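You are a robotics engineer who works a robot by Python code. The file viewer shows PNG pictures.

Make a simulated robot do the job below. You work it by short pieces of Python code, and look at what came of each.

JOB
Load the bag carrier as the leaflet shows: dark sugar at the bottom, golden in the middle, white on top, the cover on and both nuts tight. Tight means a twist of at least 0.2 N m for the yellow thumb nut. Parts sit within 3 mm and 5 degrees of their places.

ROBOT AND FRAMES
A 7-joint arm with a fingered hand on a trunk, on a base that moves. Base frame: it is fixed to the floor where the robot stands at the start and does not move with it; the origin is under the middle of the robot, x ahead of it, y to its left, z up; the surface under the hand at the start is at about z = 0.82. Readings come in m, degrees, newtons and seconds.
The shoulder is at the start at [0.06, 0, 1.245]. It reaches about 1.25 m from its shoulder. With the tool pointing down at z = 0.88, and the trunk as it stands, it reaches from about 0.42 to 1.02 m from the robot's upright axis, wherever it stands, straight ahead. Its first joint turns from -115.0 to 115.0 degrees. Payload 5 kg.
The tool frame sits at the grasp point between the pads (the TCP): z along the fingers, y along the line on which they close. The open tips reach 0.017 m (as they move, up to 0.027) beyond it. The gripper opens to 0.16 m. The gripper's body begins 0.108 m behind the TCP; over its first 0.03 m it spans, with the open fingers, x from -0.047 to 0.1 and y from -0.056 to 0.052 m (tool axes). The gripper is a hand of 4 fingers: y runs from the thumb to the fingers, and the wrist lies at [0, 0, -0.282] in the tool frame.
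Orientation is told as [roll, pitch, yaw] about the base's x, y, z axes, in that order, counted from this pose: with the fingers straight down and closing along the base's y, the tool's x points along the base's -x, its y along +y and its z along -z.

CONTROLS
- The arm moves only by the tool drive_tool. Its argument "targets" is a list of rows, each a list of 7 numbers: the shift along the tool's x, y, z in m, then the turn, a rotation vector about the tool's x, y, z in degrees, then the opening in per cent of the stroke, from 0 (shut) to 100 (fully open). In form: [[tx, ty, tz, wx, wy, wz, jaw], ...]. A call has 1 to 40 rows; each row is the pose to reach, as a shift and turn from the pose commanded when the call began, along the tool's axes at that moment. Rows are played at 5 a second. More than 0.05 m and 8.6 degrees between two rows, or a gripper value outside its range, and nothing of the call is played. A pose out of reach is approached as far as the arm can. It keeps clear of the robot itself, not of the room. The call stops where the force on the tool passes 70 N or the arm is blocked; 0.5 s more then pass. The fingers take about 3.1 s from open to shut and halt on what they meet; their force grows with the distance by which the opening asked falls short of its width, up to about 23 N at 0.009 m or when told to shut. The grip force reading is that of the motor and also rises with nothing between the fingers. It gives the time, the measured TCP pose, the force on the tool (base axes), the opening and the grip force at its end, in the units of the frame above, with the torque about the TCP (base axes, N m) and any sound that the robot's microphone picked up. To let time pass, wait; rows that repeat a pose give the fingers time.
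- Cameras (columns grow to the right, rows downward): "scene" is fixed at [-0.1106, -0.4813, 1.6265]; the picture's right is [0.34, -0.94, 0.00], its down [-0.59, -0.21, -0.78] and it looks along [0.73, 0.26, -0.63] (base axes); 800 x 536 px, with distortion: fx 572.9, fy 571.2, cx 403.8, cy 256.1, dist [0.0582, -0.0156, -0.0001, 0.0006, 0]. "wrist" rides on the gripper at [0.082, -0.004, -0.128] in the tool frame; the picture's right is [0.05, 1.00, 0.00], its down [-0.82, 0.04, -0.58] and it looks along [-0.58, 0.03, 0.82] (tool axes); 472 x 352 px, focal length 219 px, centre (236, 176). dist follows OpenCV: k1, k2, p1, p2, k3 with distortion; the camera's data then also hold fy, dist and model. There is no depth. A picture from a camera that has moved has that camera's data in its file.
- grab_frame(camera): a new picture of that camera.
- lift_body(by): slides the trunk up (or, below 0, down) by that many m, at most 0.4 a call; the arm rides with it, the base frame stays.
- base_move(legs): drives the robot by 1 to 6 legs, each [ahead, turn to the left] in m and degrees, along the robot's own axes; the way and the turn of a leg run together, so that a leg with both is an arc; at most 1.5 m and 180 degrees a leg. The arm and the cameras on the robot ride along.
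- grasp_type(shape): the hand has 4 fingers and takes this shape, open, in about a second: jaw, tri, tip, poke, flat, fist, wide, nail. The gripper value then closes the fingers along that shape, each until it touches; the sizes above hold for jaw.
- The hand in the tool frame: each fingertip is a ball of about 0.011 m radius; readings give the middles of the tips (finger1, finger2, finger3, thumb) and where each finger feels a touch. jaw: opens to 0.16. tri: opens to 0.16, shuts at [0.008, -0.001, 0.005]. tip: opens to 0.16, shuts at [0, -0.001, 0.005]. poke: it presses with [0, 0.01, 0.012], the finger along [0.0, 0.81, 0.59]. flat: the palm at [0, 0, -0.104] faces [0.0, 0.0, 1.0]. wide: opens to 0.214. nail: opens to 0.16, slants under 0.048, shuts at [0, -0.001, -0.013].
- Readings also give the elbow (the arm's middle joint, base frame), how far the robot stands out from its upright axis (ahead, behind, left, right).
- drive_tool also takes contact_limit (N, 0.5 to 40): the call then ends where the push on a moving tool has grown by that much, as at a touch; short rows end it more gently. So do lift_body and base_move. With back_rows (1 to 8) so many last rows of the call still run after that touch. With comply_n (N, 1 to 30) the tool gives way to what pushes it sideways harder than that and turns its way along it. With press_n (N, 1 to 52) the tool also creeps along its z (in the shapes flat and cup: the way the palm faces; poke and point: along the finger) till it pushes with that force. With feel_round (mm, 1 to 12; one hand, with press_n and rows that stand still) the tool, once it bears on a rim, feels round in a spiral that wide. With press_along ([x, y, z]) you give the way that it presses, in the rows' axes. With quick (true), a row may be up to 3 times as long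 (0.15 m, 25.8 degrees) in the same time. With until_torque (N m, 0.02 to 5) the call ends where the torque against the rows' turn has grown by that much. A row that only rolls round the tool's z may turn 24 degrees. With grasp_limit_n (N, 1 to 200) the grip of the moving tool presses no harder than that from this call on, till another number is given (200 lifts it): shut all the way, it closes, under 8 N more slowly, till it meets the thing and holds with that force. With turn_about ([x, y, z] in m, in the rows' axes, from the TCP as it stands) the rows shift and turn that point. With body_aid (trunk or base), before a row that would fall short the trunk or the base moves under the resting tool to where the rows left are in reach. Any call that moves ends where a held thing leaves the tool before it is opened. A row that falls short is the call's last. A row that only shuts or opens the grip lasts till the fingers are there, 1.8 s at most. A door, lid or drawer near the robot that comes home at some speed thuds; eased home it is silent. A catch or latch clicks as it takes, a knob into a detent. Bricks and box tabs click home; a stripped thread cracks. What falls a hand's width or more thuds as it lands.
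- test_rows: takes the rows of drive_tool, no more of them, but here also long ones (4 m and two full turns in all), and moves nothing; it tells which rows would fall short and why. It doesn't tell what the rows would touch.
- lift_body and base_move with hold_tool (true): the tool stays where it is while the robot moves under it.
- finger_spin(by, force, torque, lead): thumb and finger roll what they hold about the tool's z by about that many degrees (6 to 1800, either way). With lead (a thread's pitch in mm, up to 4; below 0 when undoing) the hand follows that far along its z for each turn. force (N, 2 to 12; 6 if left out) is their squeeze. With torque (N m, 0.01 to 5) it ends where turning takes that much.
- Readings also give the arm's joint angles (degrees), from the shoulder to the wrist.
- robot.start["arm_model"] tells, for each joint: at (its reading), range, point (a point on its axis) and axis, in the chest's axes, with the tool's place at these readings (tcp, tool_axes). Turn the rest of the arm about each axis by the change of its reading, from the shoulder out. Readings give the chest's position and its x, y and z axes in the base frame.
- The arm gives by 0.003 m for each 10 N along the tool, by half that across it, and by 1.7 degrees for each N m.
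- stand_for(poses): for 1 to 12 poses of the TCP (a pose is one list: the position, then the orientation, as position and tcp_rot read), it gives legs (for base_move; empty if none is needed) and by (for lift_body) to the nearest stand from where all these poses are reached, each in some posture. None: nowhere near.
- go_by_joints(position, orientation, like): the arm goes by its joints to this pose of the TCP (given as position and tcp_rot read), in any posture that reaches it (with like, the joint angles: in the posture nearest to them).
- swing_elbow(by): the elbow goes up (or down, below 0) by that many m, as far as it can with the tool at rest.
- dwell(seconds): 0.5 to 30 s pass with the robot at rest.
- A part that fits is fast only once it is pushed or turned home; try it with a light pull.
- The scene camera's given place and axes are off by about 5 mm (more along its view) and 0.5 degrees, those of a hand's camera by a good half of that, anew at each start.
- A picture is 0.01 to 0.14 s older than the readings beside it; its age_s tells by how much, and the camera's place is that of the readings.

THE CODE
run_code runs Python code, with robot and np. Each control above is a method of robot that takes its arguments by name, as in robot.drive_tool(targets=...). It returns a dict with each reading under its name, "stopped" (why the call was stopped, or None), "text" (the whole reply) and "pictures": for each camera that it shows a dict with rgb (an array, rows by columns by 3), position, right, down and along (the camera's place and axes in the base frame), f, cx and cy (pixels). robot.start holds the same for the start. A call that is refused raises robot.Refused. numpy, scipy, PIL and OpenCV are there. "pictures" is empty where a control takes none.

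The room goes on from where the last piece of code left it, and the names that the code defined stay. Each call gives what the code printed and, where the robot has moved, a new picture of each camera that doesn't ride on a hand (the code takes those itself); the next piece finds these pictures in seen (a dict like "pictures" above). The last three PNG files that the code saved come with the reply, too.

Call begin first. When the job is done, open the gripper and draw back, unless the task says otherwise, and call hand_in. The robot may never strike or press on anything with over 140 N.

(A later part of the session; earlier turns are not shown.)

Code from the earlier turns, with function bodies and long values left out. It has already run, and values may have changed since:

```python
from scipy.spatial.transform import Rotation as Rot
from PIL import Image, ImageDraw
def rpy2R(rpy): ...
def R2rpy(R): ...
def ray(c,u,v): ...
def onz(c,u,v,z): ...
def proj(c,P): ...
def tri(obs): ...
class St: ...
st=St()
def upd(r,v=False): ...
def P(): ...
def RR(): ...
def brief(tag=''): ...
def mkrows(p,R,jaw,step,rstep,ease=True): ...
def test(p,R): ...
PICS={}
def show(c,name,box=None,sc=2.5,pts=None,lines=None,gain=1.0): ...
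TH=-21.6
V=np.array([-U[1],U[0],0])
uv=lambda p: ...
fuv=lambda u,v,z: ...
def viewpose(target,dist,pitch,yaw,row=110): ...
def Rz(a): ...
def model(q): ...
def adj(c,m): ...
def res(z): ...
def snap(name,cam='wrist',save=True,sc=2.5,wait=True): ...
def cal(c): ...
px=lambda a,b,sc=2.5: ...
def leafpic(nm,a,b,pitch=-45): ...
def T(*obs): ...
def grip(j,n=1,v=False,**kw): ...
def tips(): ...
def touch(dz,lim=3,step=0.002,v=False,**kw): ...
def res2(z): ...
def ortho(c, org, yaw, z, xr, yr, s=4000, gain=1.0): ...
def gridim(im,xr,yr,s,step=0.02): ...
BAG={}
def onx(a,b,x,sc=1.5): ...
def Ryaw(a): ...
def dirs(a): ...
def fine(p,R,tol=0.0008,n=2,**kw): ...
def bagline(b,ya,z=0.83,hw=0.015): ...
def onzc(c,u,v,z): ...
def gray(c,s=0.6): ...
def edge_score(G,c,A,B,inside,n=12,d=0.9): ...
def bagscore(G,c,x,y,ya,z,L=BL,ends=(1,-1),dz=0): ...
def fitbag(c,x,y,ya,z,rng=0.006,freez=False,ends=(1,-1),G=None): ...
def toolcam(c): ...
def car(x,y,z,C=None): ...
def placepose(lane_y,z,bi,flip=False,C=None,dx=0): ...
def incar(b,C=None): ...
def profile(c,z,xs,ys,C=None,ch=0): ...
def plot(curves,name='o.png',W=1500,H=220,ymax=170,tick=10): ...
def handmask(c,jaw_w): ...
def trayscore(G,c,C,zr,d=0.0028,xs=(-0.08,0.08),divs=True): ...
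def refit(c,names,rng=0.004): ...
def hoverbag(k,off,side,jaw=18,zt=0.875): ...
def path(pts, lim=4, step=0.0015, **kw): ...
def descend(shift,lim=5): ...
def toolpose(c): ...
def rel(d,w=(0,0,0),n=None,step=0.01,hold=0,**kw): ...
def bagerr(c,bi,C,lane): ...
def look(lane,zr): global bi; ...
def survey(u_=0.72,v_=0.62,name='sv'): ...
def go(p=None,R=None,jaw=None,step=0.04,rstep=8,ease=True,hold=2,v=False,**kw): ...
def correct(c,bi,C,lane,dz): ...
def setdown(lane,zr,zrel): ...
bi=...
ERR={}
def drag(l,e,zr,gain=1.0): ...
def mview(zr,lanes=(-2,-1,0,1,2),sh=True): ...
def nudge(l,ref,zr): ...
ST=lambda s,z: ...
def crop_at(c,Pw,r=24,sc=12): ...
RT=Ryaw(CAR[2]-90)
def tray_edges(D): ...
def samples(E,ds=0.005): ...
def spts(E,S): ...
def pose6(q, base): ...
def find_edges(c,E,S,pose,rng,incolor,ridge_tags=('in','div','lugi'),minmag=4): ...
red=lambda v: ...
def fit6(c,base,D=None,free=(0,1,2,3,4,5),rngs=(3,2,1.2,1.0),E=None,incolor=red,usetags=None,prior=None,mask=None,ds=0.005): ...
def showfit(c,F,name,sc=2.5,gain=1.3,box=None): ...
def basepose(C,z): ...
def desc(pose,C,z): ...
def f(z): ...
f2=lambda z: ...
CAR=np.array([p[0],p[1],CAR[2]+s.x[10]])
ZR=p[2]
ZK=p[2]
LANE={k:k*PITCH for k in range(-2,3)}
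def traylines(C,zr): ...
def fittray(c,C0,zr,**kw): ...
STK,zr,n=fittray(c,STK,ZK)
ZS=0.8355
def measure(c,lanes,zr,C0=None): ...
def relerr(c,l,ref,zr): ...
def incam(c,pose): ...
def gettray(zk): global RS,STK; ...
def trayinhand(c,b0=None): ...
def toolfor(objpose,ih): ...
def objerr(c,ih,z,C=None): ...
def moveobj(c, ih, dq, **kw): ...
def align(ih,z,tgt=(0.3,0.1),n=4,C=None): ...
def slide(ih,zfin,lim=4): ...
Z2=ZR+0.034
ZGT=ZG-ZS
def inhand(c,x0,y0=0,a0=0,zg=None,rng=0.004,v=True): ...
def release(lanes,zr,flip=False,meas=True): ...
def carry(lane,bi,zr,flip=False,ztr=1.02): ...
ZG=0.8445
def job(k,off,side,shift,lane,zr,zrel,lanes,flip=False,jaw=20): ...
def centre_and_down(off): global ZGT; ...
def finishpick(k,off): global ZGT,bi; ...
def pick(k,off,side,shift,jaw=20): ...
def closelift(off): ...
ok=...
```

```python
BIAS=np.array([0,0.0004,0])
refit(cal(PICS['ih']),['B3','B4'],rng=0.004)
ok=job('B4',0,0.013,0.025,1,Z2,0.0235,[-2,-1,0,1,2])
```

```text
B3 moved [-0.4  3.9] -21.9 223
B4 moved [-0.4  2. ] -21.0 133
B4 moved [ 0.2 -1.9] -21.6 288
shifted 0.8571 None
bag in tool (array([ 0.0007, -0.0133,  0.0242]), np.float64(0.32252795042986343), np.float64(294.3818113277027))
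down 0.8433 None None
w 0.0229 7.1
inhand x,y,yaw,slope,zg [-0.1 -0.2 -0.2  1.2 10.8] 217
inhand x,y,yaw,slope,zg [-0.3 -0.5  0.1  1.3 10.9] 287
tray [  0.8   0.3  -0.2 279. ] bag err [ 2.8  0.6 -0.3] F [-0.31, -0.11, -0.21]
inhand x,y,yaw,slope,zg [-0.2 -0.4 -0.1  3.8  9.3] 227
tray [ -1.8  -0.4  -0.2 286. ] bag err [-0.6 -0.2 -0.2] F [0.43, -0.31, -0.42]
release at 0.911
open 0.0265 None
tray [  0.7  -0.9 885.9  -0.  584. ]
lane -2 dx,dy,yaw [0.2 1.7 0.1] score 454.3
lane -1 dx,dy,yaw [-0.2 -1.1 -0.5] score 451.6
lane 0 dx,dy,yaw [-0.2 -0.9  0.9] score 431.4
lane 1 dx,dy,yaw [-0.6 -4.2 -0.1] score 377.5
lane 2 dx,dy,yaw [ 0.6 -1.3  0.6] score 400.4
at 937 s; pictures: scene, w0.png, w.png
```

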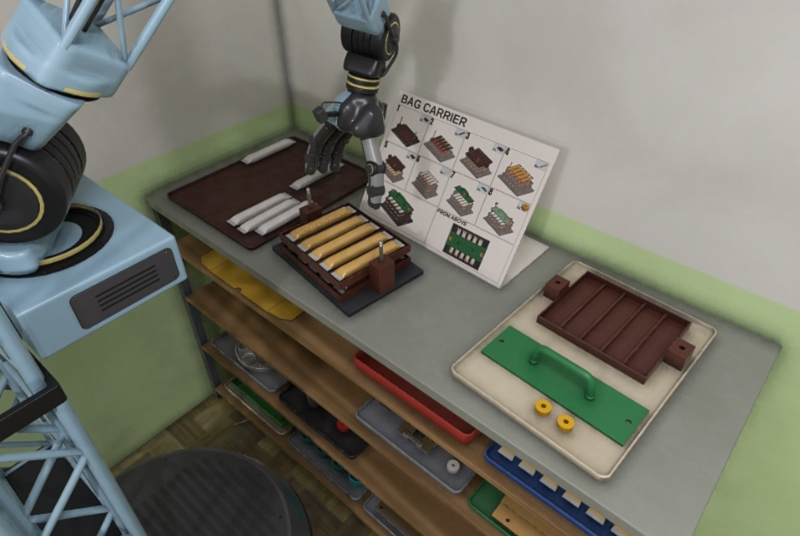

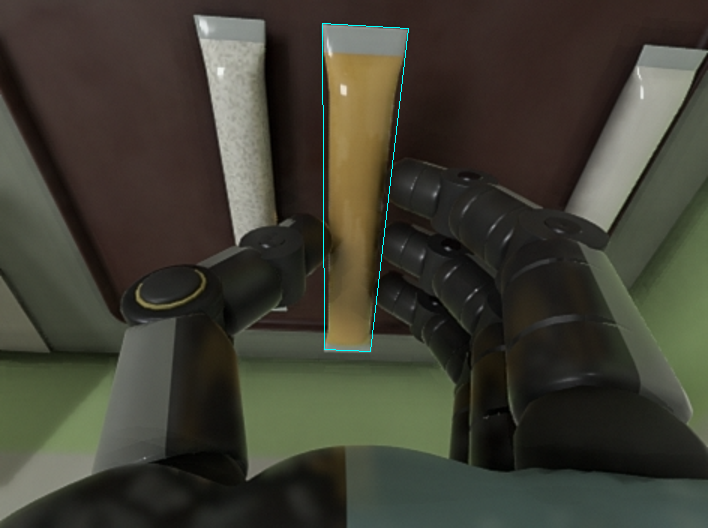

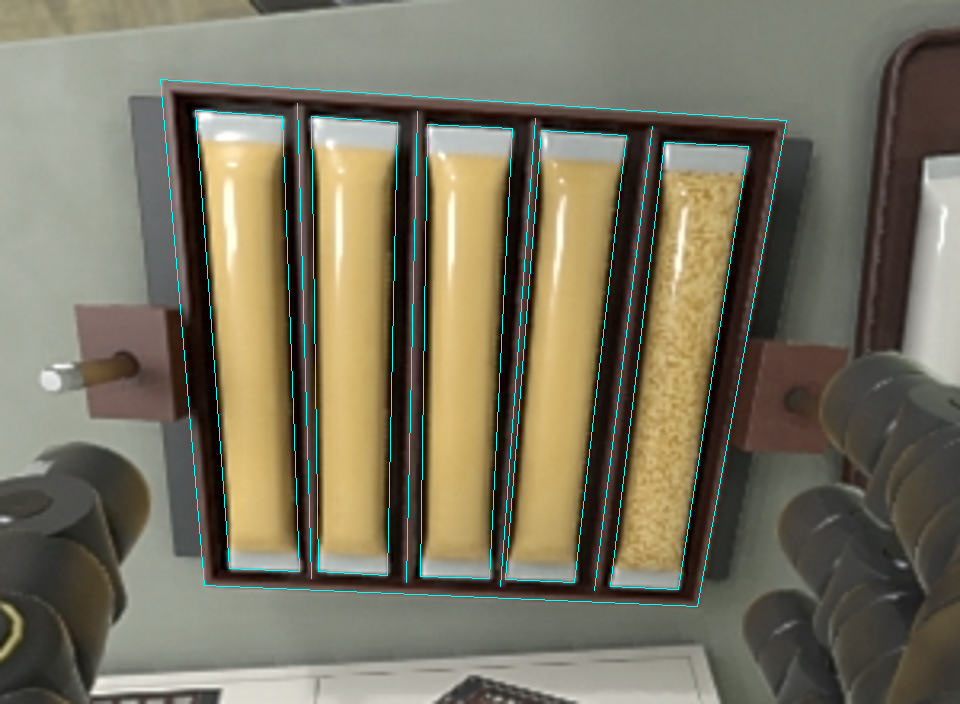

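```python
def nudge(l,ref,zr):
    sg=1 if ref>l else -1
    e=ERR[l]; p=car(0.002*sg+e[0]/1000,LANE[l]+e[1]/1000,zr+0.035); R=Rz(CAR[2]+e[2]-90*sg)@rpy2R([0.7,0,0])
    zt=max(zr+0.14,0.995); ang=np.degrees(Rot.from_matrix(RR().T@R).magnitude())
    if ang>120:
        go([P()[0],P()[1],zt],step=0.03); go(car(0,0,zt),Ryaw(CAR[2]))
    if P()[2]>zr+0.1: go([p[0],p[1],zt],R,jaw=44); grip(44,1)
    else: go([p[0],p[1],zr+0.05],R,step=0.02)
    go(p,R,step=0.02)
    c=cal(snap('n',save=False)); off=ERR[l]-relerr(c,l,ref,zr); print('lane',l,'view bias',off)
    if np.abs(off[:2]).max()>1.5: print('odd view'); off=off*0
    r=touch(0.016,3,0.001); 
    if not r['stopped']: print('no touch'); return
    rel([0,0,0.0012],hold=1)
    for i in range(6):
        c=cal(snap('n',save=False)); e=relerr(c,l,ref,zr)+off; ERR[l]=e; print(' F',st.r['mean force'],e)
        if np.hypot(e[0],e[1])<0.55 or i==5 or np.hypot(e[0],e[1])>6: break
        d=RR().T@(Rz(CAR[2])@np.array([-e[0],-e[1],0]))/1000*1.1; d[2]=0.0003*np.clip(4-st.r['mean force'][2],-2,2)
        rel(d,[0,0,e[2]*0.7],n=3,hold=1)
    rel([0,0,-0.005],n=3); rel([0,0,-0.02],n=2,hold=1); ERR[l]=e
go(car(-0.01,0,1.04),Ryaw(CAR[2]-45)); upd(robot.grasp_type(shape='tip'))
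nudge(-2,-1,Z2); nudge(1,2,Z2); nudge(2,1,Z2)
mview(Z2)
```

```text
lane -2 view bias [ 0.3 -0.8  0.1]
 F [-0.46, -0.17, 2.87] [0.4 1.5 0.1]
 F [-0.04, 0.14, 5.02] [ 0.5  2.3 -0.7]
 F [0.28, 0.06, 5.33] [0.3 0.4 0.2]
lane 1 view bias [ 0.3  0.2 -0.3]
 F [0.05, -0.3, 3.03] [-1.2 -4.4 -0.3]
 F [-0.95, -0.95, 5.76] [-0.6 -1.9 -0.4]
 F [-0.46, -0.86, 4.0] [-0.5 -1.7 -0.3]
 F [-0.02, -0.43, 1.27] [-0.4 -1.4 -0.4]
 F [-0.19, -0.83, 4.08] [-0.5 -0.9 -0.2]
 F [-0.16, -0.64, 3.24] [-0.4 -0.7 -0.2]
lane 2 view bias [-0.1  0.2 -0.1]
 F [-0.14, 0.19, 4.63] [ 0.6 -1.2  0.6]
 F [-0.34, -0.49, 2.18] [ 0.7 -0.9  0.4]
 F [0.04, -1.0, 3.33] [ 0.8 -0.8  0.5]
 F [-0.4, -1.25, 6.57] [ 0.6 -0.6  0.3]
 F [0.02, 0.37, 3.79] [ 0.3 -0.5  0.6]
 F [0.03, 0.31, 2.66] [ 0.4 -0.1  0.3]
tray [  0.2   0.7 885.4   0.  587. ]
lane -2 dx,dy,yaw [-0.2  0.9  0.2] score 456.6
lane -1 dx,dy,yaw [-0.2 -1.  -0.4] score 438.0
lane 0 dx,dy,yaw [-0.1 -0.8  1. ] score 443.4
lane 1 dx,dy,yaw [-0.4 -0.8 -0.2] score 406.8
lane 2 dx,dy,yaw [ 0.3 -0.4  0.3] score 412.6
at 1004 s; pictures: scene, w.png
```

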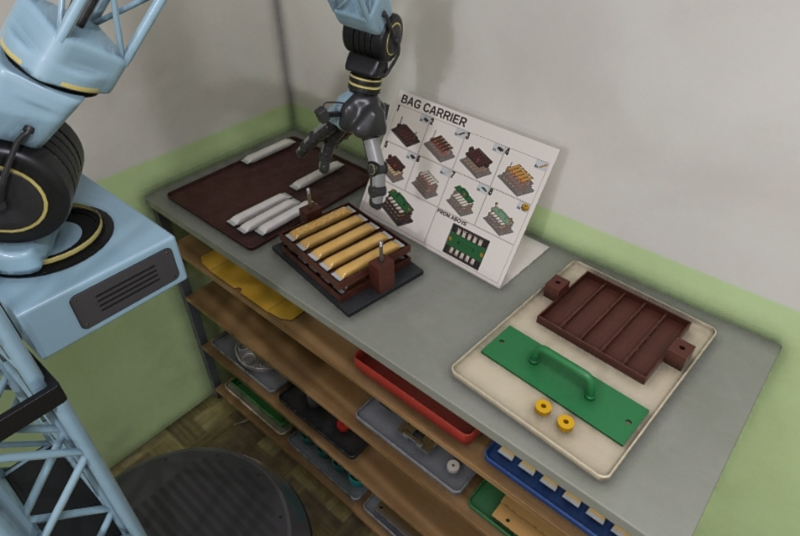

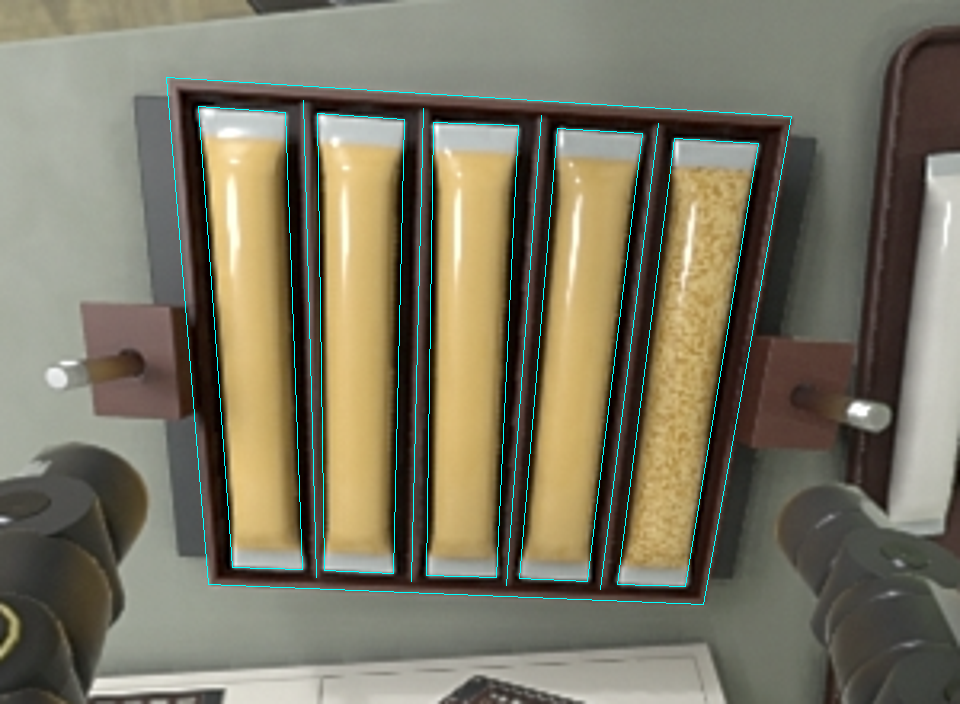

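```python
go(car(-0.02,0,1.04),RT); upd(robot.grasp_type(shape='wide')); st.jaw=100
RS=Ryaw(STK[2]-90); go(fuv(0.72,-0.28,1.02),RS); go(car(0.03,0.03,0.97,STK),RS,jaw=95)
c=cal(snap('k1',save=False)); STK,zk,n=fittray(c,STK,ZK-0.034); print(STK,zk,n)
xr,yr=(-0.16,0.17),(-0.17,0.12)
gridim(ortho(c,STK[:2],STK[2],0.83,xr,yr,2600),xr,yr,2600).save('o.png')
show(snap('s',cam='scene',save=False,wait=False),'s1',box=(520,230,740,400),sc=4)
```

```text
[  0.7502  -0.6006 -24.5293] 0.8410353804249964 509
at 1017 s; pictures: scene, o.png, s1.png
```

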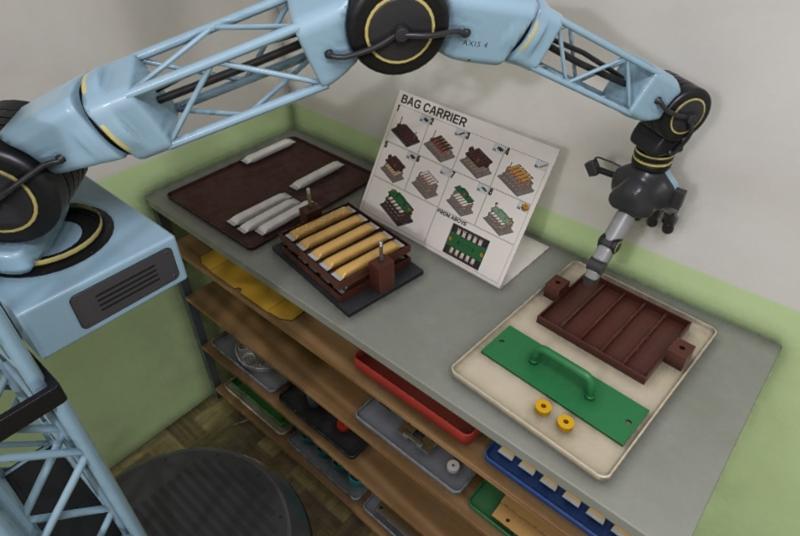

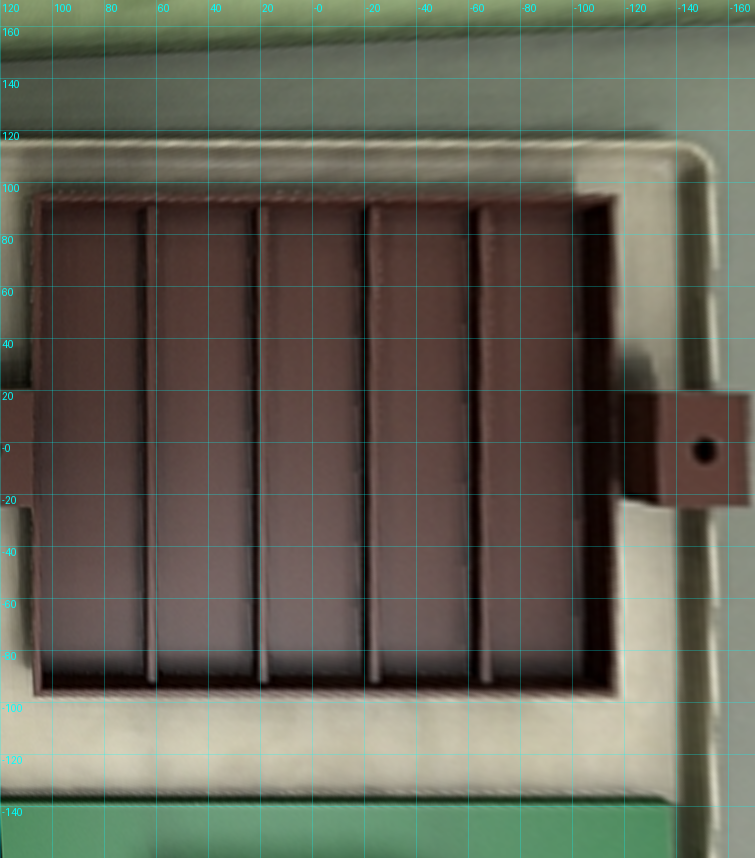

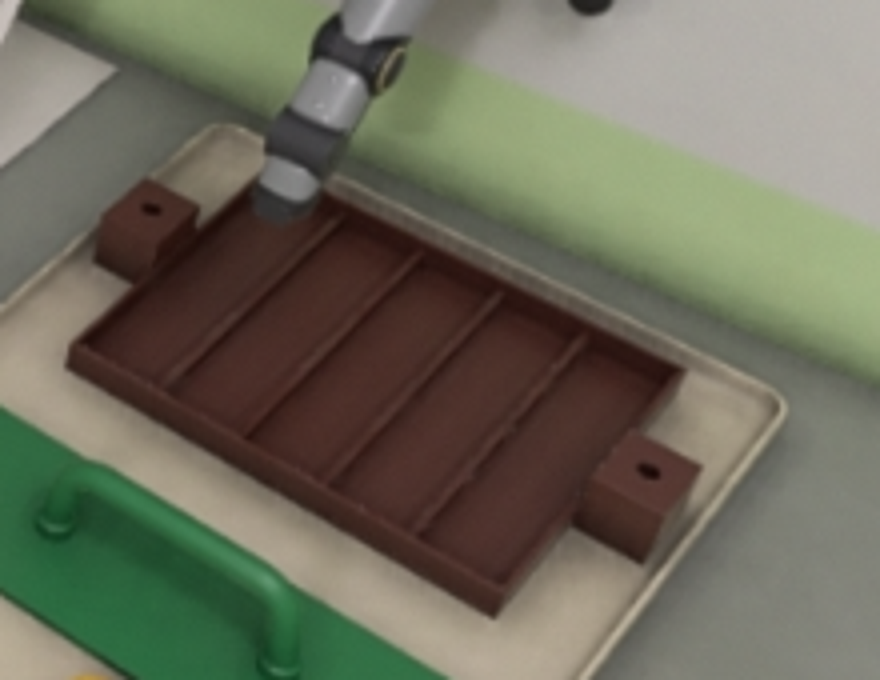

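```python
RS=Ryaw(STK[2]-90)
go(car(-0.0065,0,0.88,STK),RS,step=0.02); go(car(-0.0065,0,0.855,STK),RS,step=0.01); print(st.r['fingertips'])
r=touch(0.022,3,0.001); brief(); print(r['stopped'],r.get('touch'))
if r['stopped']: rel([0,0,-0.0008])
r=rel([0,-0.018,0],step=0.0015,contact_limit=6); brief(); print(r.get('touch'))
rel([0,0.004,0]); rel([0,0,-0.06],step=0.015,hold=1)
c=cal(snap('k1',save=False)); C0=STK.copy(); C0[:2]=car(-0.014,0,0,STK)[:2]
best=max((fittray(c,np.r_[car(dx,0,0,STK)[:2],STK[2]],zk) for dx in(-0.016,-0.012,-0.008,0)),key=lambda t:t[2]); print(best,incar((np.r_[best[0][:2],best[1]],best[0][2],0),STK))
show(c,'w',lines=traylines(best[0],best[1]),sc=2)
```

```text
[[0.0306, 0.1119, -0.0079], [0.0003, 0.1117, -0.0089], [-0.0298, 0.1109, -0.0076], [-0.0002, -0.1134, -0.0109]]
 t 1025.2 p [0.7428, -0.5986, 0.8351] rot [0.1, 0.1, -114.7] F [-1.8, -0.3, 0.7] T [-0.03, -0.11, -0.04] w 0.2053 ff 0.0
stopped in row 22: the force on the tool changed by as much as was asked; the commanded pose now lies on the row's line, as far along as the tool got [[0.0302, 0.1197, -0.0007], [0.0006, 0.1212, -0.0023], None, None]
 t 1028.7 p [0.727, -0.5907, 0.8343] rot [0.0, 0.1, -114.7] F [1.8, 0.3, 0.9] T [-0.01, 0.02, -0.02] w 0.2046 ff 0.0
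[None, [0.0004, 0.102, -0.0072], None, None]
(array([  0.7357,  -0.594 , -25.316 ]), np.float64(0.8409398562774576), np.int64(499)) [-15.9   0.1 840.9  -0.8   0. ]
at 1031 s; pictures: scene, w.png
```

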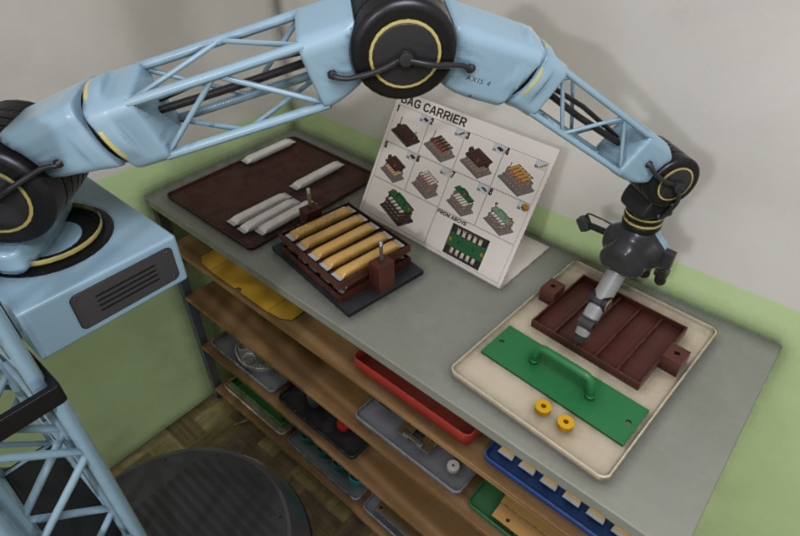

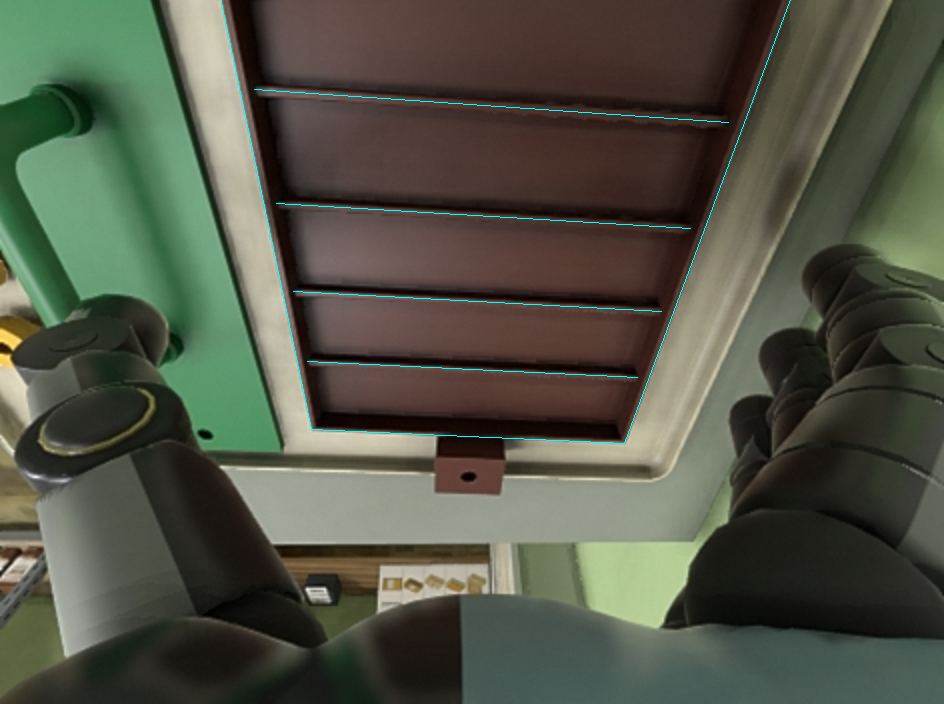

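```python
STK,zk,_=best; RS=Ryaw(STK[2]-90)
pt,Rt=toolpose(c); tgt=car(0.0,0,zk-0.008,STK); d=Rt.T@(tgt-pt); w=Rot.from_matrix(Rt.T@RS).as_rotvec(degrees=True)
st.jaw=93
rel(d*0.65,w,step=0.012,hold=1); r=rel(d*0.35,step=0.002,contact_limit=4,hold=1); brief(); print(r.get('touch'))
grip(70,3,grasp_limit_n=7); brief(); r=grip(70,3,grasp_limit_n=20); brief(); print(r.get('touch'))
r=go(P()+[0,0,0.03],step=0.006); upd(robot.dwell(seconds=1)); print(st.r['mean force'],st.r.get('touch'))
FI,tc=trayinhand(snap('k5',save=False)); showfit(tc,FI,'w',sc=2)
```

```text
t 1034.9 p [0.7353, -0.5929, 0.8326] rot [-0.3, 0.2, -115.0] F [0.4, 0.0, 0.3] T [0.02, 0.02, -0.03] w 0.199 ff 0.0
None
 t 1036.3 p [0.735, -0.5931, 0.8343] rot [-0.3, 0.2, -115.0] F [-0.8, 0.8, 3.1] T [0.07, -0.02, -0.02] w 0.183 ff 7.4
 t 1037.0 p [0.7352, -0.5932, 0.8347] rot [-0.3, 0.3, -115.0] F [-1.4, -0.2, 2.9] T [0.1, -0.05, 0.04] w 0.1823 ff 20.7
[[0.0295, 0.0925, -0.0066], [0.0002, 0.093, -0.0066], [-0.0302, 0.0931, -0.0069], [0.0002, -0.0926, -0.0059]]
[0.24, 0.09, -2.02] [[0.0301, 0.093, -0.0064], [-0.0002, 0.0932, -0.0071], [-0.0295, 0.0926, -0.0063], [0.0003, -0.0928, -0.0051]]
in hand [ 0.36 -0.41 -5.72] [-0.94  0.01 -0.13] 0.3 425
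at 1041 s; pictures: scene, w.png
```

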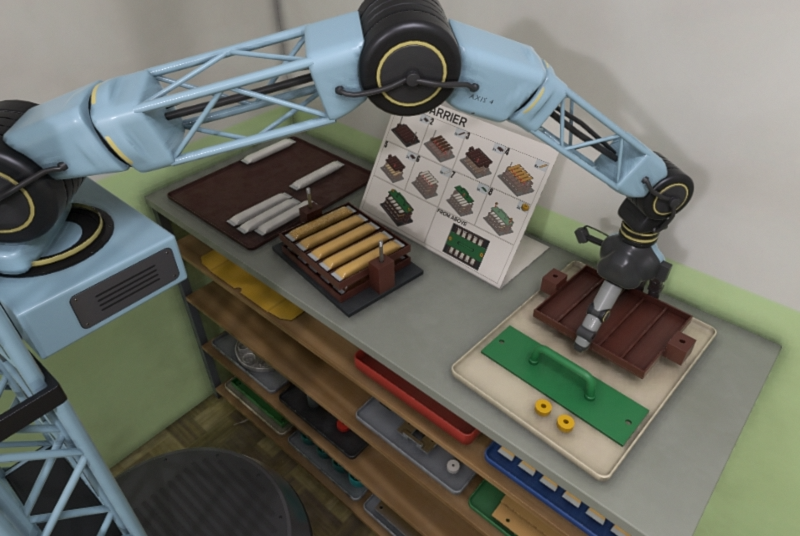

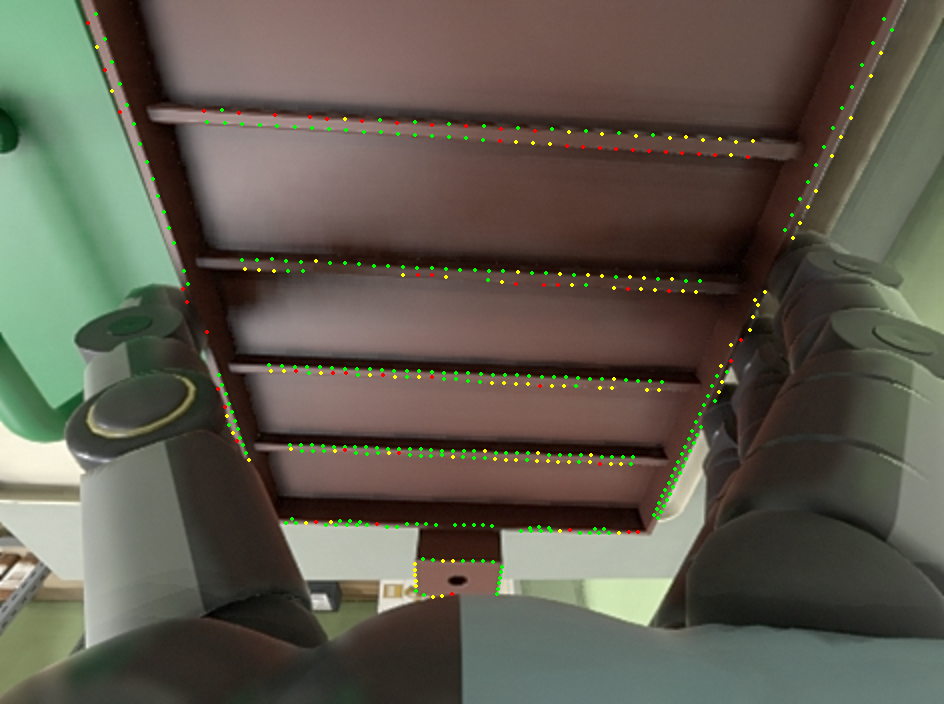

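```python
for i in range(2):
    upd(robot.dwell(seconds=6)); FI,tc=trayinhand(snap('k5',save=False),FI['pose']); print(st.r['time_s'],st.r.get('touch'))
```

```text
in hand [ 0.4  -0.69 -5.19] [-0.11  0.09 -0.13] 0.26 413
1047.1 [[0.0298, 0.0925, -0.0053], [-0.0004, 0.0921, -0.0056], [-0.0301, 0.0919, -0.0063], [-0.0001, -0.0942, -0.0058]]
in hand [ 0.4  -0.66 -5.25] [-0.27  0.07 -0.12] 0.26 425
1053.6 [[0.0294, 0.093, -0.0061], [0.0004, 0.0923, -0.0065], [-0.0307, 0.0923, -0.0065], [-0.0007, -0.0939, -0.0066]]
at 1054 s; pictures: scene
```

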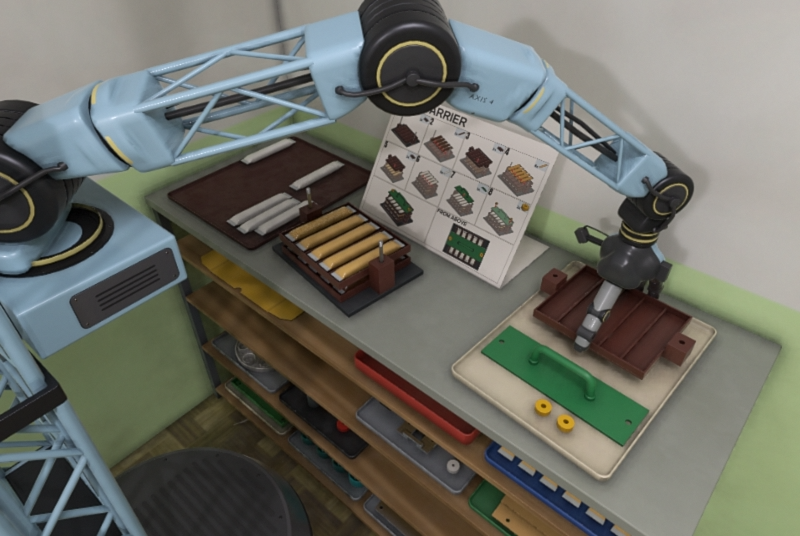

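```python
ih=FI['pose']
go(car(0,0,0.93,STK),RS,step=0.015)
go(fuv(0.73,-0.25,0.95),RS,step=0.02); FI,tc=trayinhand(snap('k5',save=False),ih); ih=FI['pose']
assert ih[0][2]<-0.004
go(fuv(0.73,-0.08,1.0),RS,step=0.02)
p,R=toolfor(basepose(CAR,1.0),ih); go(p,R,step=0.02)
p,R=toolfor(basepose(CAR,0.980),ih); go(p,R,step=0.01)
c=cal(snap('t1',save=False)); FI,tc=trayinhand(c,ih); ih=FI['pose']; FI,tc=trayinhand(c,ih); ih=FI['pose']
align(ih,0.975,tgt=(0.3,0.4),n=3)
r=rel([0,0,0.02],step=0.001,contact_limit=3); brief(); print(r['stopped'])
upd(robot.dwell(seconds=1)); print(st.r['mean force'],st.r['wrist_torque'])
c=cal(snap('t2',save=False)); FI,tc=trayinhand(c,ih); print(objerr(c,FI['pose'],0.968))
show(snap('s',cam='scene',save=False,wait=False),'s1',box=(260,120,460,320),sc=4)
```

```text
in hand [ 0.29 -0.62 -4.92] [-0.93  0.01 -0.05] 0.24 438
in hand [-0.04 -0.91 -4.38] [-0.73 -0.3   0.05] 0.26 414
in hand [-0.04 -0.91 -4.38] [-0.73 -0.3   0.05] 0.26 414
err [ 0.94 -1.26  2.72  0.16 -0.36  0.1 ]
err [-0.05  0.65  1.01 -0.13 -0.06 -0.02]
err [-0.7  -0.56 -0.39 -0.34 -0.07  0.  ]
 t 1077.9 p [0.7589, -0.045, 0.9514] rot [-0.3, 0.5, -119.4] F [0.5, -0.3, -2.5] T [0.0, 0.03, -0.03] w 0.1815 ff 20.0
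None
[-0.19, 0.02, -2.04] [0.05, -0.01, 0.03]
in hand [-0.05 -0.81 -4.23] [-0.35 -0.2   0.06] 0.27 396
[  0.98   0.07 -12.05   0.19  -0.04   0.06]
at 1079 s; pictures: scene, s1.png
```

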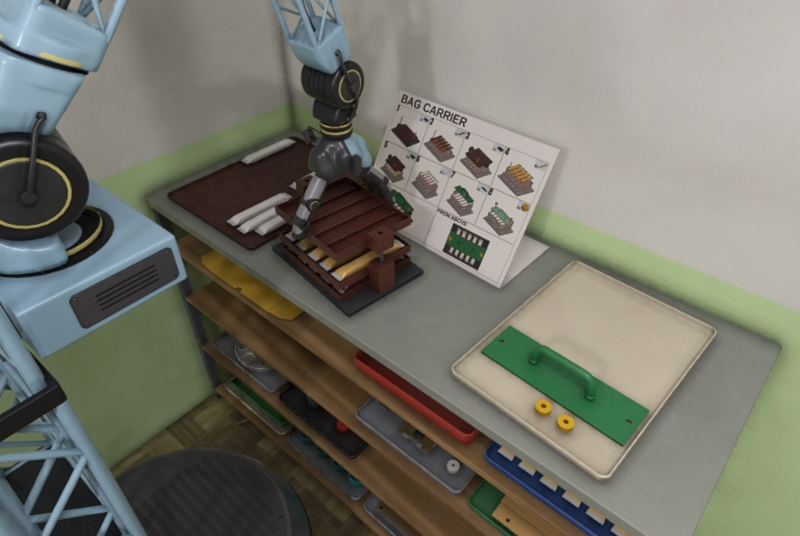

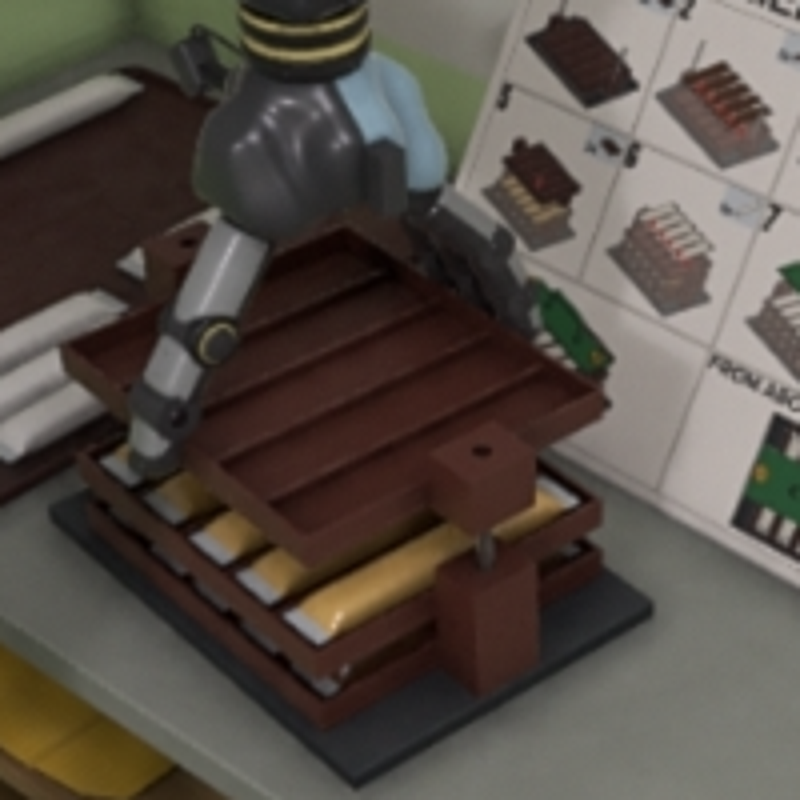

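```python
Z3=ZR+0.068
slide(FI['pose'],Z3)
rel([0,0,0.0005]); grip(97,3,grasp_limit_n=7); brief()
go(P()+[0,0,0.03],step=0.01); go(car(0,0,1.06),RT,jaw=100)
for nm,ya in(('u1',-90),('u2',-45),('u3',0)):
    go(car(0.02 if ya==0 else 0,0,1.065),Rz(CAR[2]+ya)@rpy2R([0,15,0])); c=cal(snap(nm,save=False)); F=fit6(c,basepose(CAR,Z3),rngs=(3,2,1.5,1.0),prior=[3,3,3,0.3,0.3,0.5]); print(desc(F['pose'],CAR,Z3),F['mad'])
upd(robot.grasp_type(shape='jaw')); st.jaw=100
go(fuv(0.72,0.5,1.05),Ryaw(TH))
c=survey(0.72,0.58); refit(c,['F1','F2','F3'],rng=0.004)
c2=survey(0.90,0.62,'sv2'); refit(c2,['B3','B8'],rng=0.006)
xr,yr=(0.58,1.05),(0.40,0.80)
a=ortho(c,(0,0),TH,ZS,xr,yr,1500,1.3);b=ortho(c2,(0,0),TH,ZS,xr,yr,1500,1.3); k=int((1.05-0.826)*1500); a[:k]=b[:k]
im=gridim(a,xr,yr,1500,0.04); d=ImageDraw.Draw(im)
for k in BAG:
    d.line([((yr[1]-uv(q)[1])*1500,(xr[1]-uv(q)[0])*1500) for q in bagline(*BAG[k])],fill='red'); print(k,uv(BAG[k][0]),round(BAG[k][1],1))
im.save('o.png')
```

```text
[ 0.98  0.07 37.15  0.19 -0.04  0.06] [-0.08  0.06 -2.5 ]
[ 1.1   1.8  18.24  0.2  -0.02  0.04] [-0.09  0.12 -2.25]
stop: stopped in row 19: the force on the tool changed by as much as was ask
in hand [ 0.01 -0.65 -4.18] [-0.49 -0.16  0.01] 0.24 416
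end [-0.5   0.83  0.55  0.08 -0.01  0.06] [-1.62, -1.24, -0.15] [0.02, -0.02, 0.02]
 t 1090.0 p [0.7596, -0.0426, 0.9143] rot [-0.3, 0.5, -119.4] F [0.2, 0.2, 0.3] T [0.0, -0.02, 0.04] w 0.2062 ff 0.1
[-1.22  1.88 -0.43  0.11 -0.03  0.04] 0.12532513754099162
[ 0.33  1.62 -0.32  0.13  0.11 -0.03] 0.14053459825568465
[ 0.35  1.03  0.28  0.13 -0.12  0.07] 0.20227980219491615
F1 moved [-1.4  0.8] -21.3 346
F2 moved [-1.4  0.9] -21.4 336
F3 moved [-1.6 -2.5] -23.6 347
B3 moved [-1.  -2.4] -21.6 321
B8 moved [-1.5 -0.5] -22.3 322
F1 [0.7371 0.4548 0.8355] -21.3
F2 [0.7153 0.4907 0.8355] -21.4
F3 [0.7176 0.5289 0.8355] -23.6
B3 [0.9148 0.5407 0.8355] -21.6
B8 [0.9139 0.7378 0.8355] -22.3
at 1109 s; pictures: scene, o.png
```

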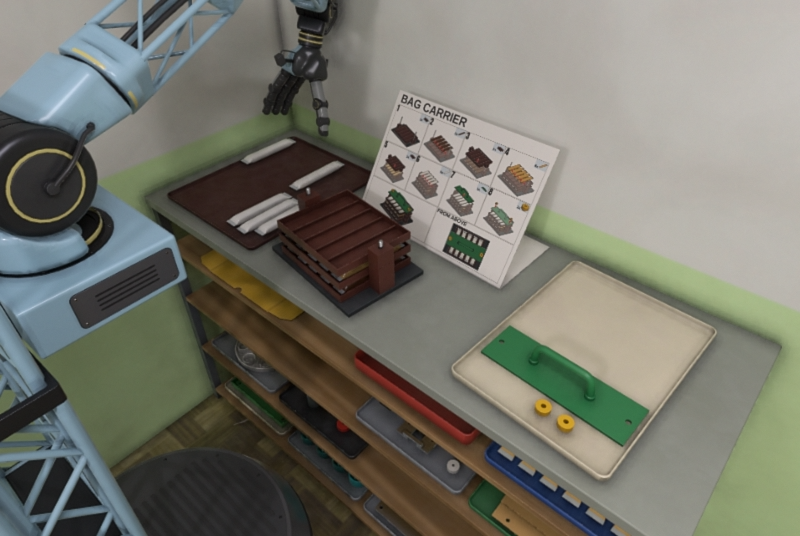

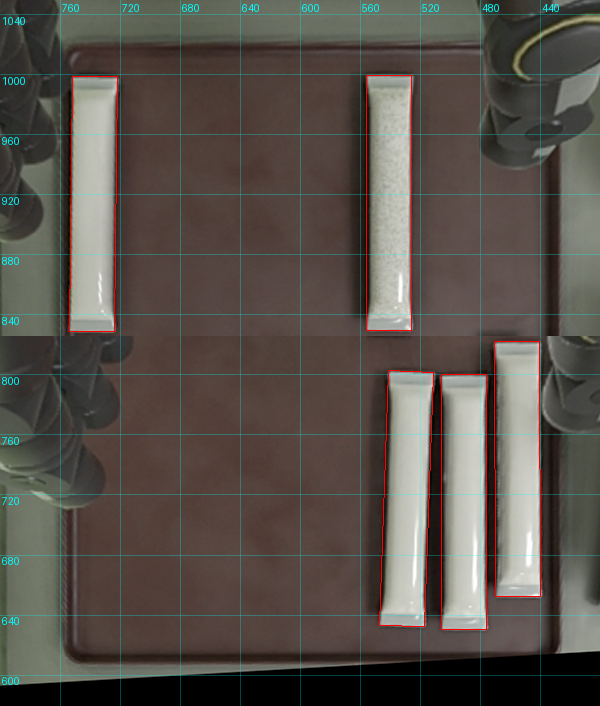

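```python
BIAS=np.array([0,-0.0005,0])
go(fuv(0.88,0.56,0.96),Ryaw(TH),jaw=22); grip(22,1)
ok=job('B3',0.037,0,0,-2,Z3,0.0195,[-2],jaw=22)
BIAS=np.array([0,0.0005,0])
if ok: ok=job('F3',0,0.010,0.019,0,Z3,0.0175,[-2,0])
```

```text
B3 moved [1.8 0.4] -21.7 335
down 0.8452 None None
w 0.0223 7.6
inhand x,y,yaw,slope,zg [-38.2  -0.4   0.5  -0.9  11.1] 239
inhand x,y,yaw,slope,zg [-38.   -5.2   4.   -2.4  11.4] 220
tray [ -0.1   0.4  -0.  216. ] bag err [-1.2 -6.1 -3.6] F [0.13, 0.11, -0.35]
too far off
at 1133 s; pictures: scene, w0.png, w.png
```

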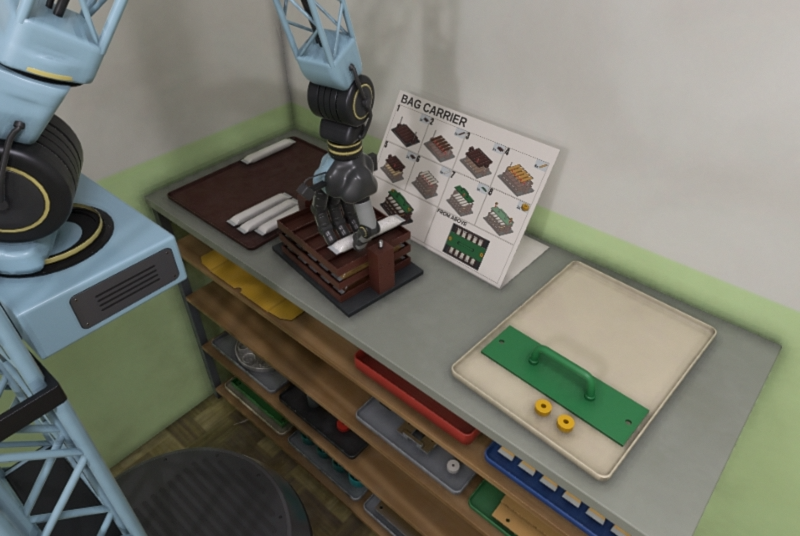

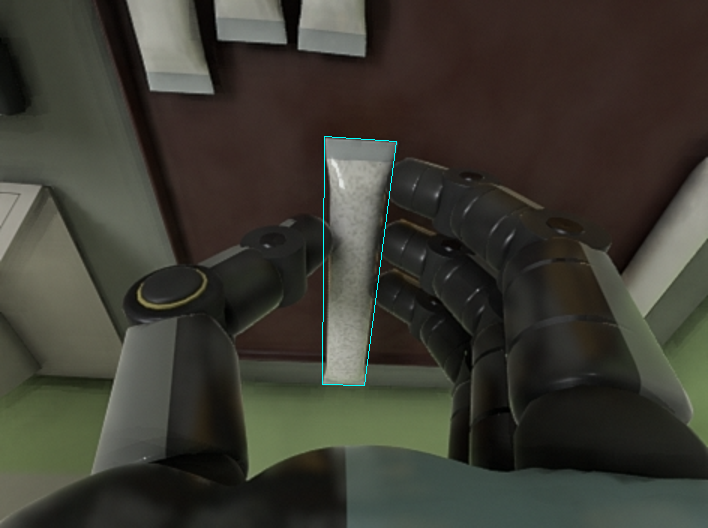

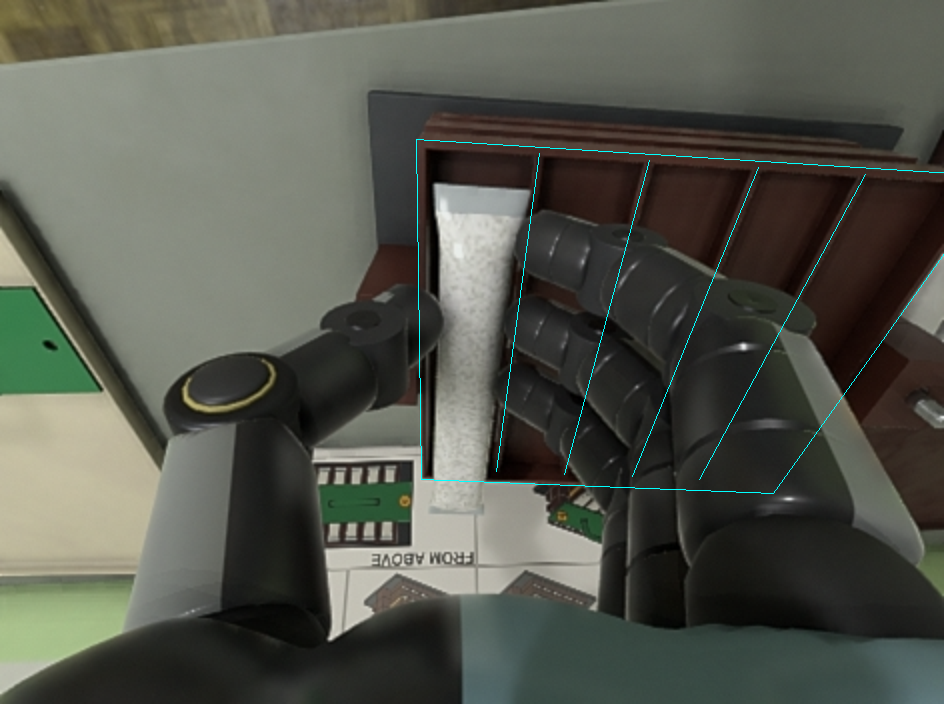

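```python
bi=inhand(PICS['ih'],-0.037)
def look(lane,zr,refit_=True):
    global bi
    c=cal(snap('h',save=False))
    if refit_:
        b=inhand(c,bi[0][0],bi[0][1],bi[1],rng=0.002)
        if np.linalg.norm((b[0]-bi[0])[:2])<0.0025 and abs(b[1]-bi[1])<2.5: bi=b
        else: print('kept old in-hand')
    C,_,s=fittray(c,CAR,zr); e=bagerr(c,bi,C,lane)[0]; print('tray',incar((np.array([C[0],C[1],zr]),C[2],s))[[0,1,3,4]],'bag err',e[[0,1,3]])
    return c,C,e
def setdown(lane,zr,zrel):
    c,C,e=look(lane,zr,False)
    if abs(e[0])>5 or abs(e[1])>5: print('too far off'); show(c,'w',lines=traylines(C,zr),sc=2); return False
    correct(c,bi,C,lane,zr+zrel+0.004-toolpose(c)[0][2])
    r=rel([0,0,0.004],step=0.001,contact_limit=3)
    if r['stopped']: rel([0,0,-0.001])
    for i in range(3):
        c,C,e=look(lane,zr); bb=Rz(-C[2])@toolpose(c)[1]@BIAS*1000
        if abs(e[0]-bb[0])<0.8 and abs(e[1]-bb[1])<0.8 and abs(e[3])<0.8: break
        if abs(e[0])>5 or abs(e[1])>4: print('too far off'); show(c,'w',lines=traylines(C,zr),sc=2); return False
        if i<2: correct(c,bi,C,lane,0)
    print('release at',P()[2]); return True
BIAS=np.array([0,-0.001,0])
ok=setdown(-2,Z3,0.0195)
if ok:
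    release([-2],Z3); BIAS=np.array([0,0.0003,0])
    ok=job('F3',0,0.010,0.019,0,Z3,0.0175,[-2,0])
```

```text
inhand x,y,yaw,slope,zg [-38.2  -0.4   0.5  -0.9  11.1] 239
tray [ -0.    0.4  -0.  215. ] bag err [-1.  -1.3 -0.2]
inhand x,y,yaw,slope,zg [-38.2  -0.8   1.   -2.5  11.9] 306
tray [ -0.1   1.    0.  203. ] bag err [ 0.3 -2.1 -0.7]
inhand x,y,yaw,slope,zg [-38.2  -0.5   0.6  -4.4  11.6] 348
tray [  1.    1.8  -0.  215. ] bag err [ 0.3 -0.7  0.8]
inhand x,y,yaw,slope,zg [-38.2  -0.5   0.6  -4.1  11.6] 326
tray [ -0.7   1.7  -0.1 203. ] bag err [-0.5 -0.4 -0.1]
release at 0.9393
open 0.0262 None
tray [  0.1  -0.4 919.   -0.  570. ]
lane -2 dx,dy,yaw [-0.2  1.   0.7] score 421.9
F3 moved [ 0.4 -0.1] -23.7 360
shifted 0.8576 None
bag in tool (array([-0.001 , -0.0116,  0.0223]), np.float64(1.5077446743813616), np.float64(336.9228279281932))
down 0.843 None None
w 0.0239 6.6
inhand x,y,yaw,slope,zg [ 1.  -1.   0.1  0.8 10.3] 370
tray [ -0.7   0.9  -0.1 292. ] bag err [-0.1 -2.7 -0.1]
inhand x,y,yaw,slope,zg [ 0.9 -1.2  0.   0.3  9.8] 356
tray [ -0.4   1.   -0.1 252. ] bag err [ 0.2  0.5 -0. ]
release at 0.9363
open 0.0279 None
tray [ -0.3   1.7 919.   -0.  561. ]
lane -2 dx,dy,yaw [-0.1  1.   0.5] score 459.5
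lane 0 dx,dy,yaw [ 0.8 -1.1 -0.9] score 430.3
at 1185 s; pictures: scene, w0.png, w.png
```

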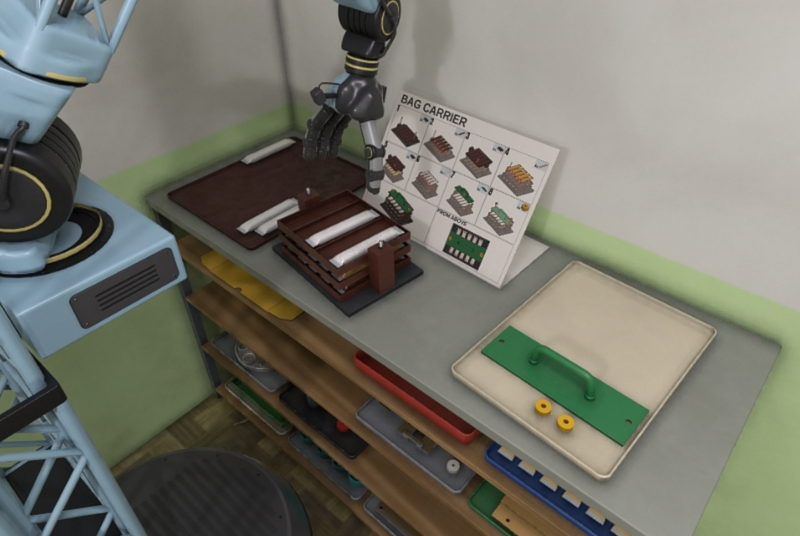

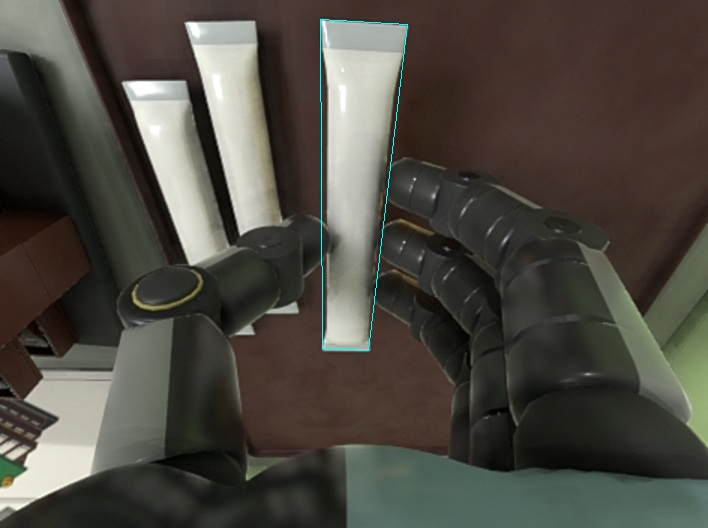

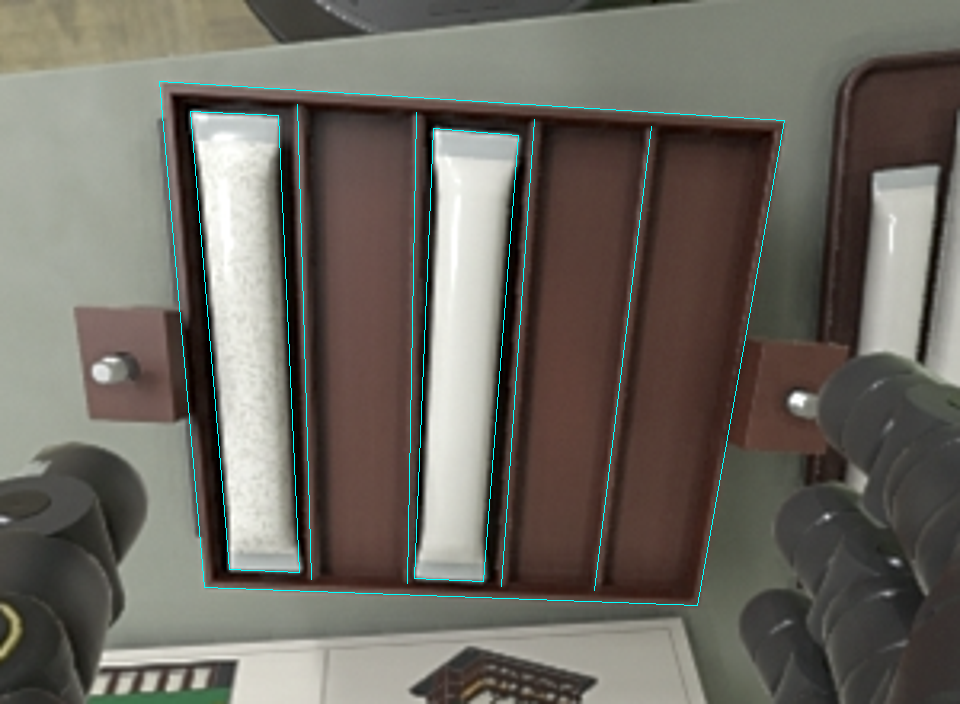

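```python
BIAS=np.array([0,0.0008,0])
ok=job('F2',0,0.011,0.02,-1,Z3,0.0215,[-2,-1,0])
if ok:
    print(uv(car(0,0.14,0.9)),uv(car(-0.02,0.14,0.9)))
    go(fuv(0.72,0.52,1.05),Ryaw(TH),jaw=20); grip(20,1)
    b,ya=BAG['F1']; ex,ey=dirs(ya); Rr=Rz(ya)@rpy2R([-12,0,0]); print('tool z',uv(Rr[:,2]))
    p=b-ex*0.018+ey*0.009; p[2]=0.88
    go(p+V*0.03+[0,0,0.06],Rr); go(p+V*0.02,Rr,step=0.02); r=go(p,Rr,step=0.005,contact_limit=4)
    c=cal(snap('hv',save=False)); print(uv(P())); print([uv(t) for t in tips()@RR().T+P()]); print('knuckle',uv(P()+RR()@[0,-0.077,-0.05]))
    refit(c,['F1'],rng=0.002); show(c,'w0',lines=[bagline(*BAG['F1'],z=ZS)],sc=1.5)
```

```text
F2 moved [ 0.7 -0.4] -21.6 400
shifted 0.8544 None
bag in tool (array([-0.0002, -0.0107,  0.0218]), np.float64(-0.6837001860559814), np.float64(400.58818256987496))
down 0.8442 None None
w 0.0218 7.1
inhand x,y,yaw,slope,zg [ 0.7 -0.9  0.4  1.8 10.2] 380
tray [ -0.6   2.   -0.2 293. ] bag err [ 0.8  0.7 -0.1]
inhand x,y,yaw,slope,zg [ 0.6 -1.3  0.4 -1.8 11.7] 327
tray [ -0.3   1.1  -0.2 247. ] bag err [ 0.3  0.5 -0.1]
release at 0.939
open 0.0259 None
tray [ -0.7   1.  918.9  -0.1 565. ]
lane -2 dx,dy,yaw [-0.2  0.8  0.6] score 430.8
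lane -1 dx,dy,yaw [ 0.3 -0.7 -0.1] score 428.5
lane 0 dx,dy,yaw [ 0.7 -0.7 -0.7] score 405.8
[0.7404 0.3763 0.9   ] [0.7206 0.379  0.9   ]
tool z [ 0.001  -0.2079 -0.9781]
[0.7193 0.4628 0.8782]
[array([0.6891, 0.4868, 0.8676]), array([0.7189, 0.4875, 0.8671]), array([0.7491, 0.487 , 0.8667]), array([0.7188, 0.4341, 0.8799])]
knuckle [0.7195 0.398  0.9432]
F1 moved [ 1.5 -1.3] -20.6 388
at 1233 s; pictures: scene, w.png, w0.png
```

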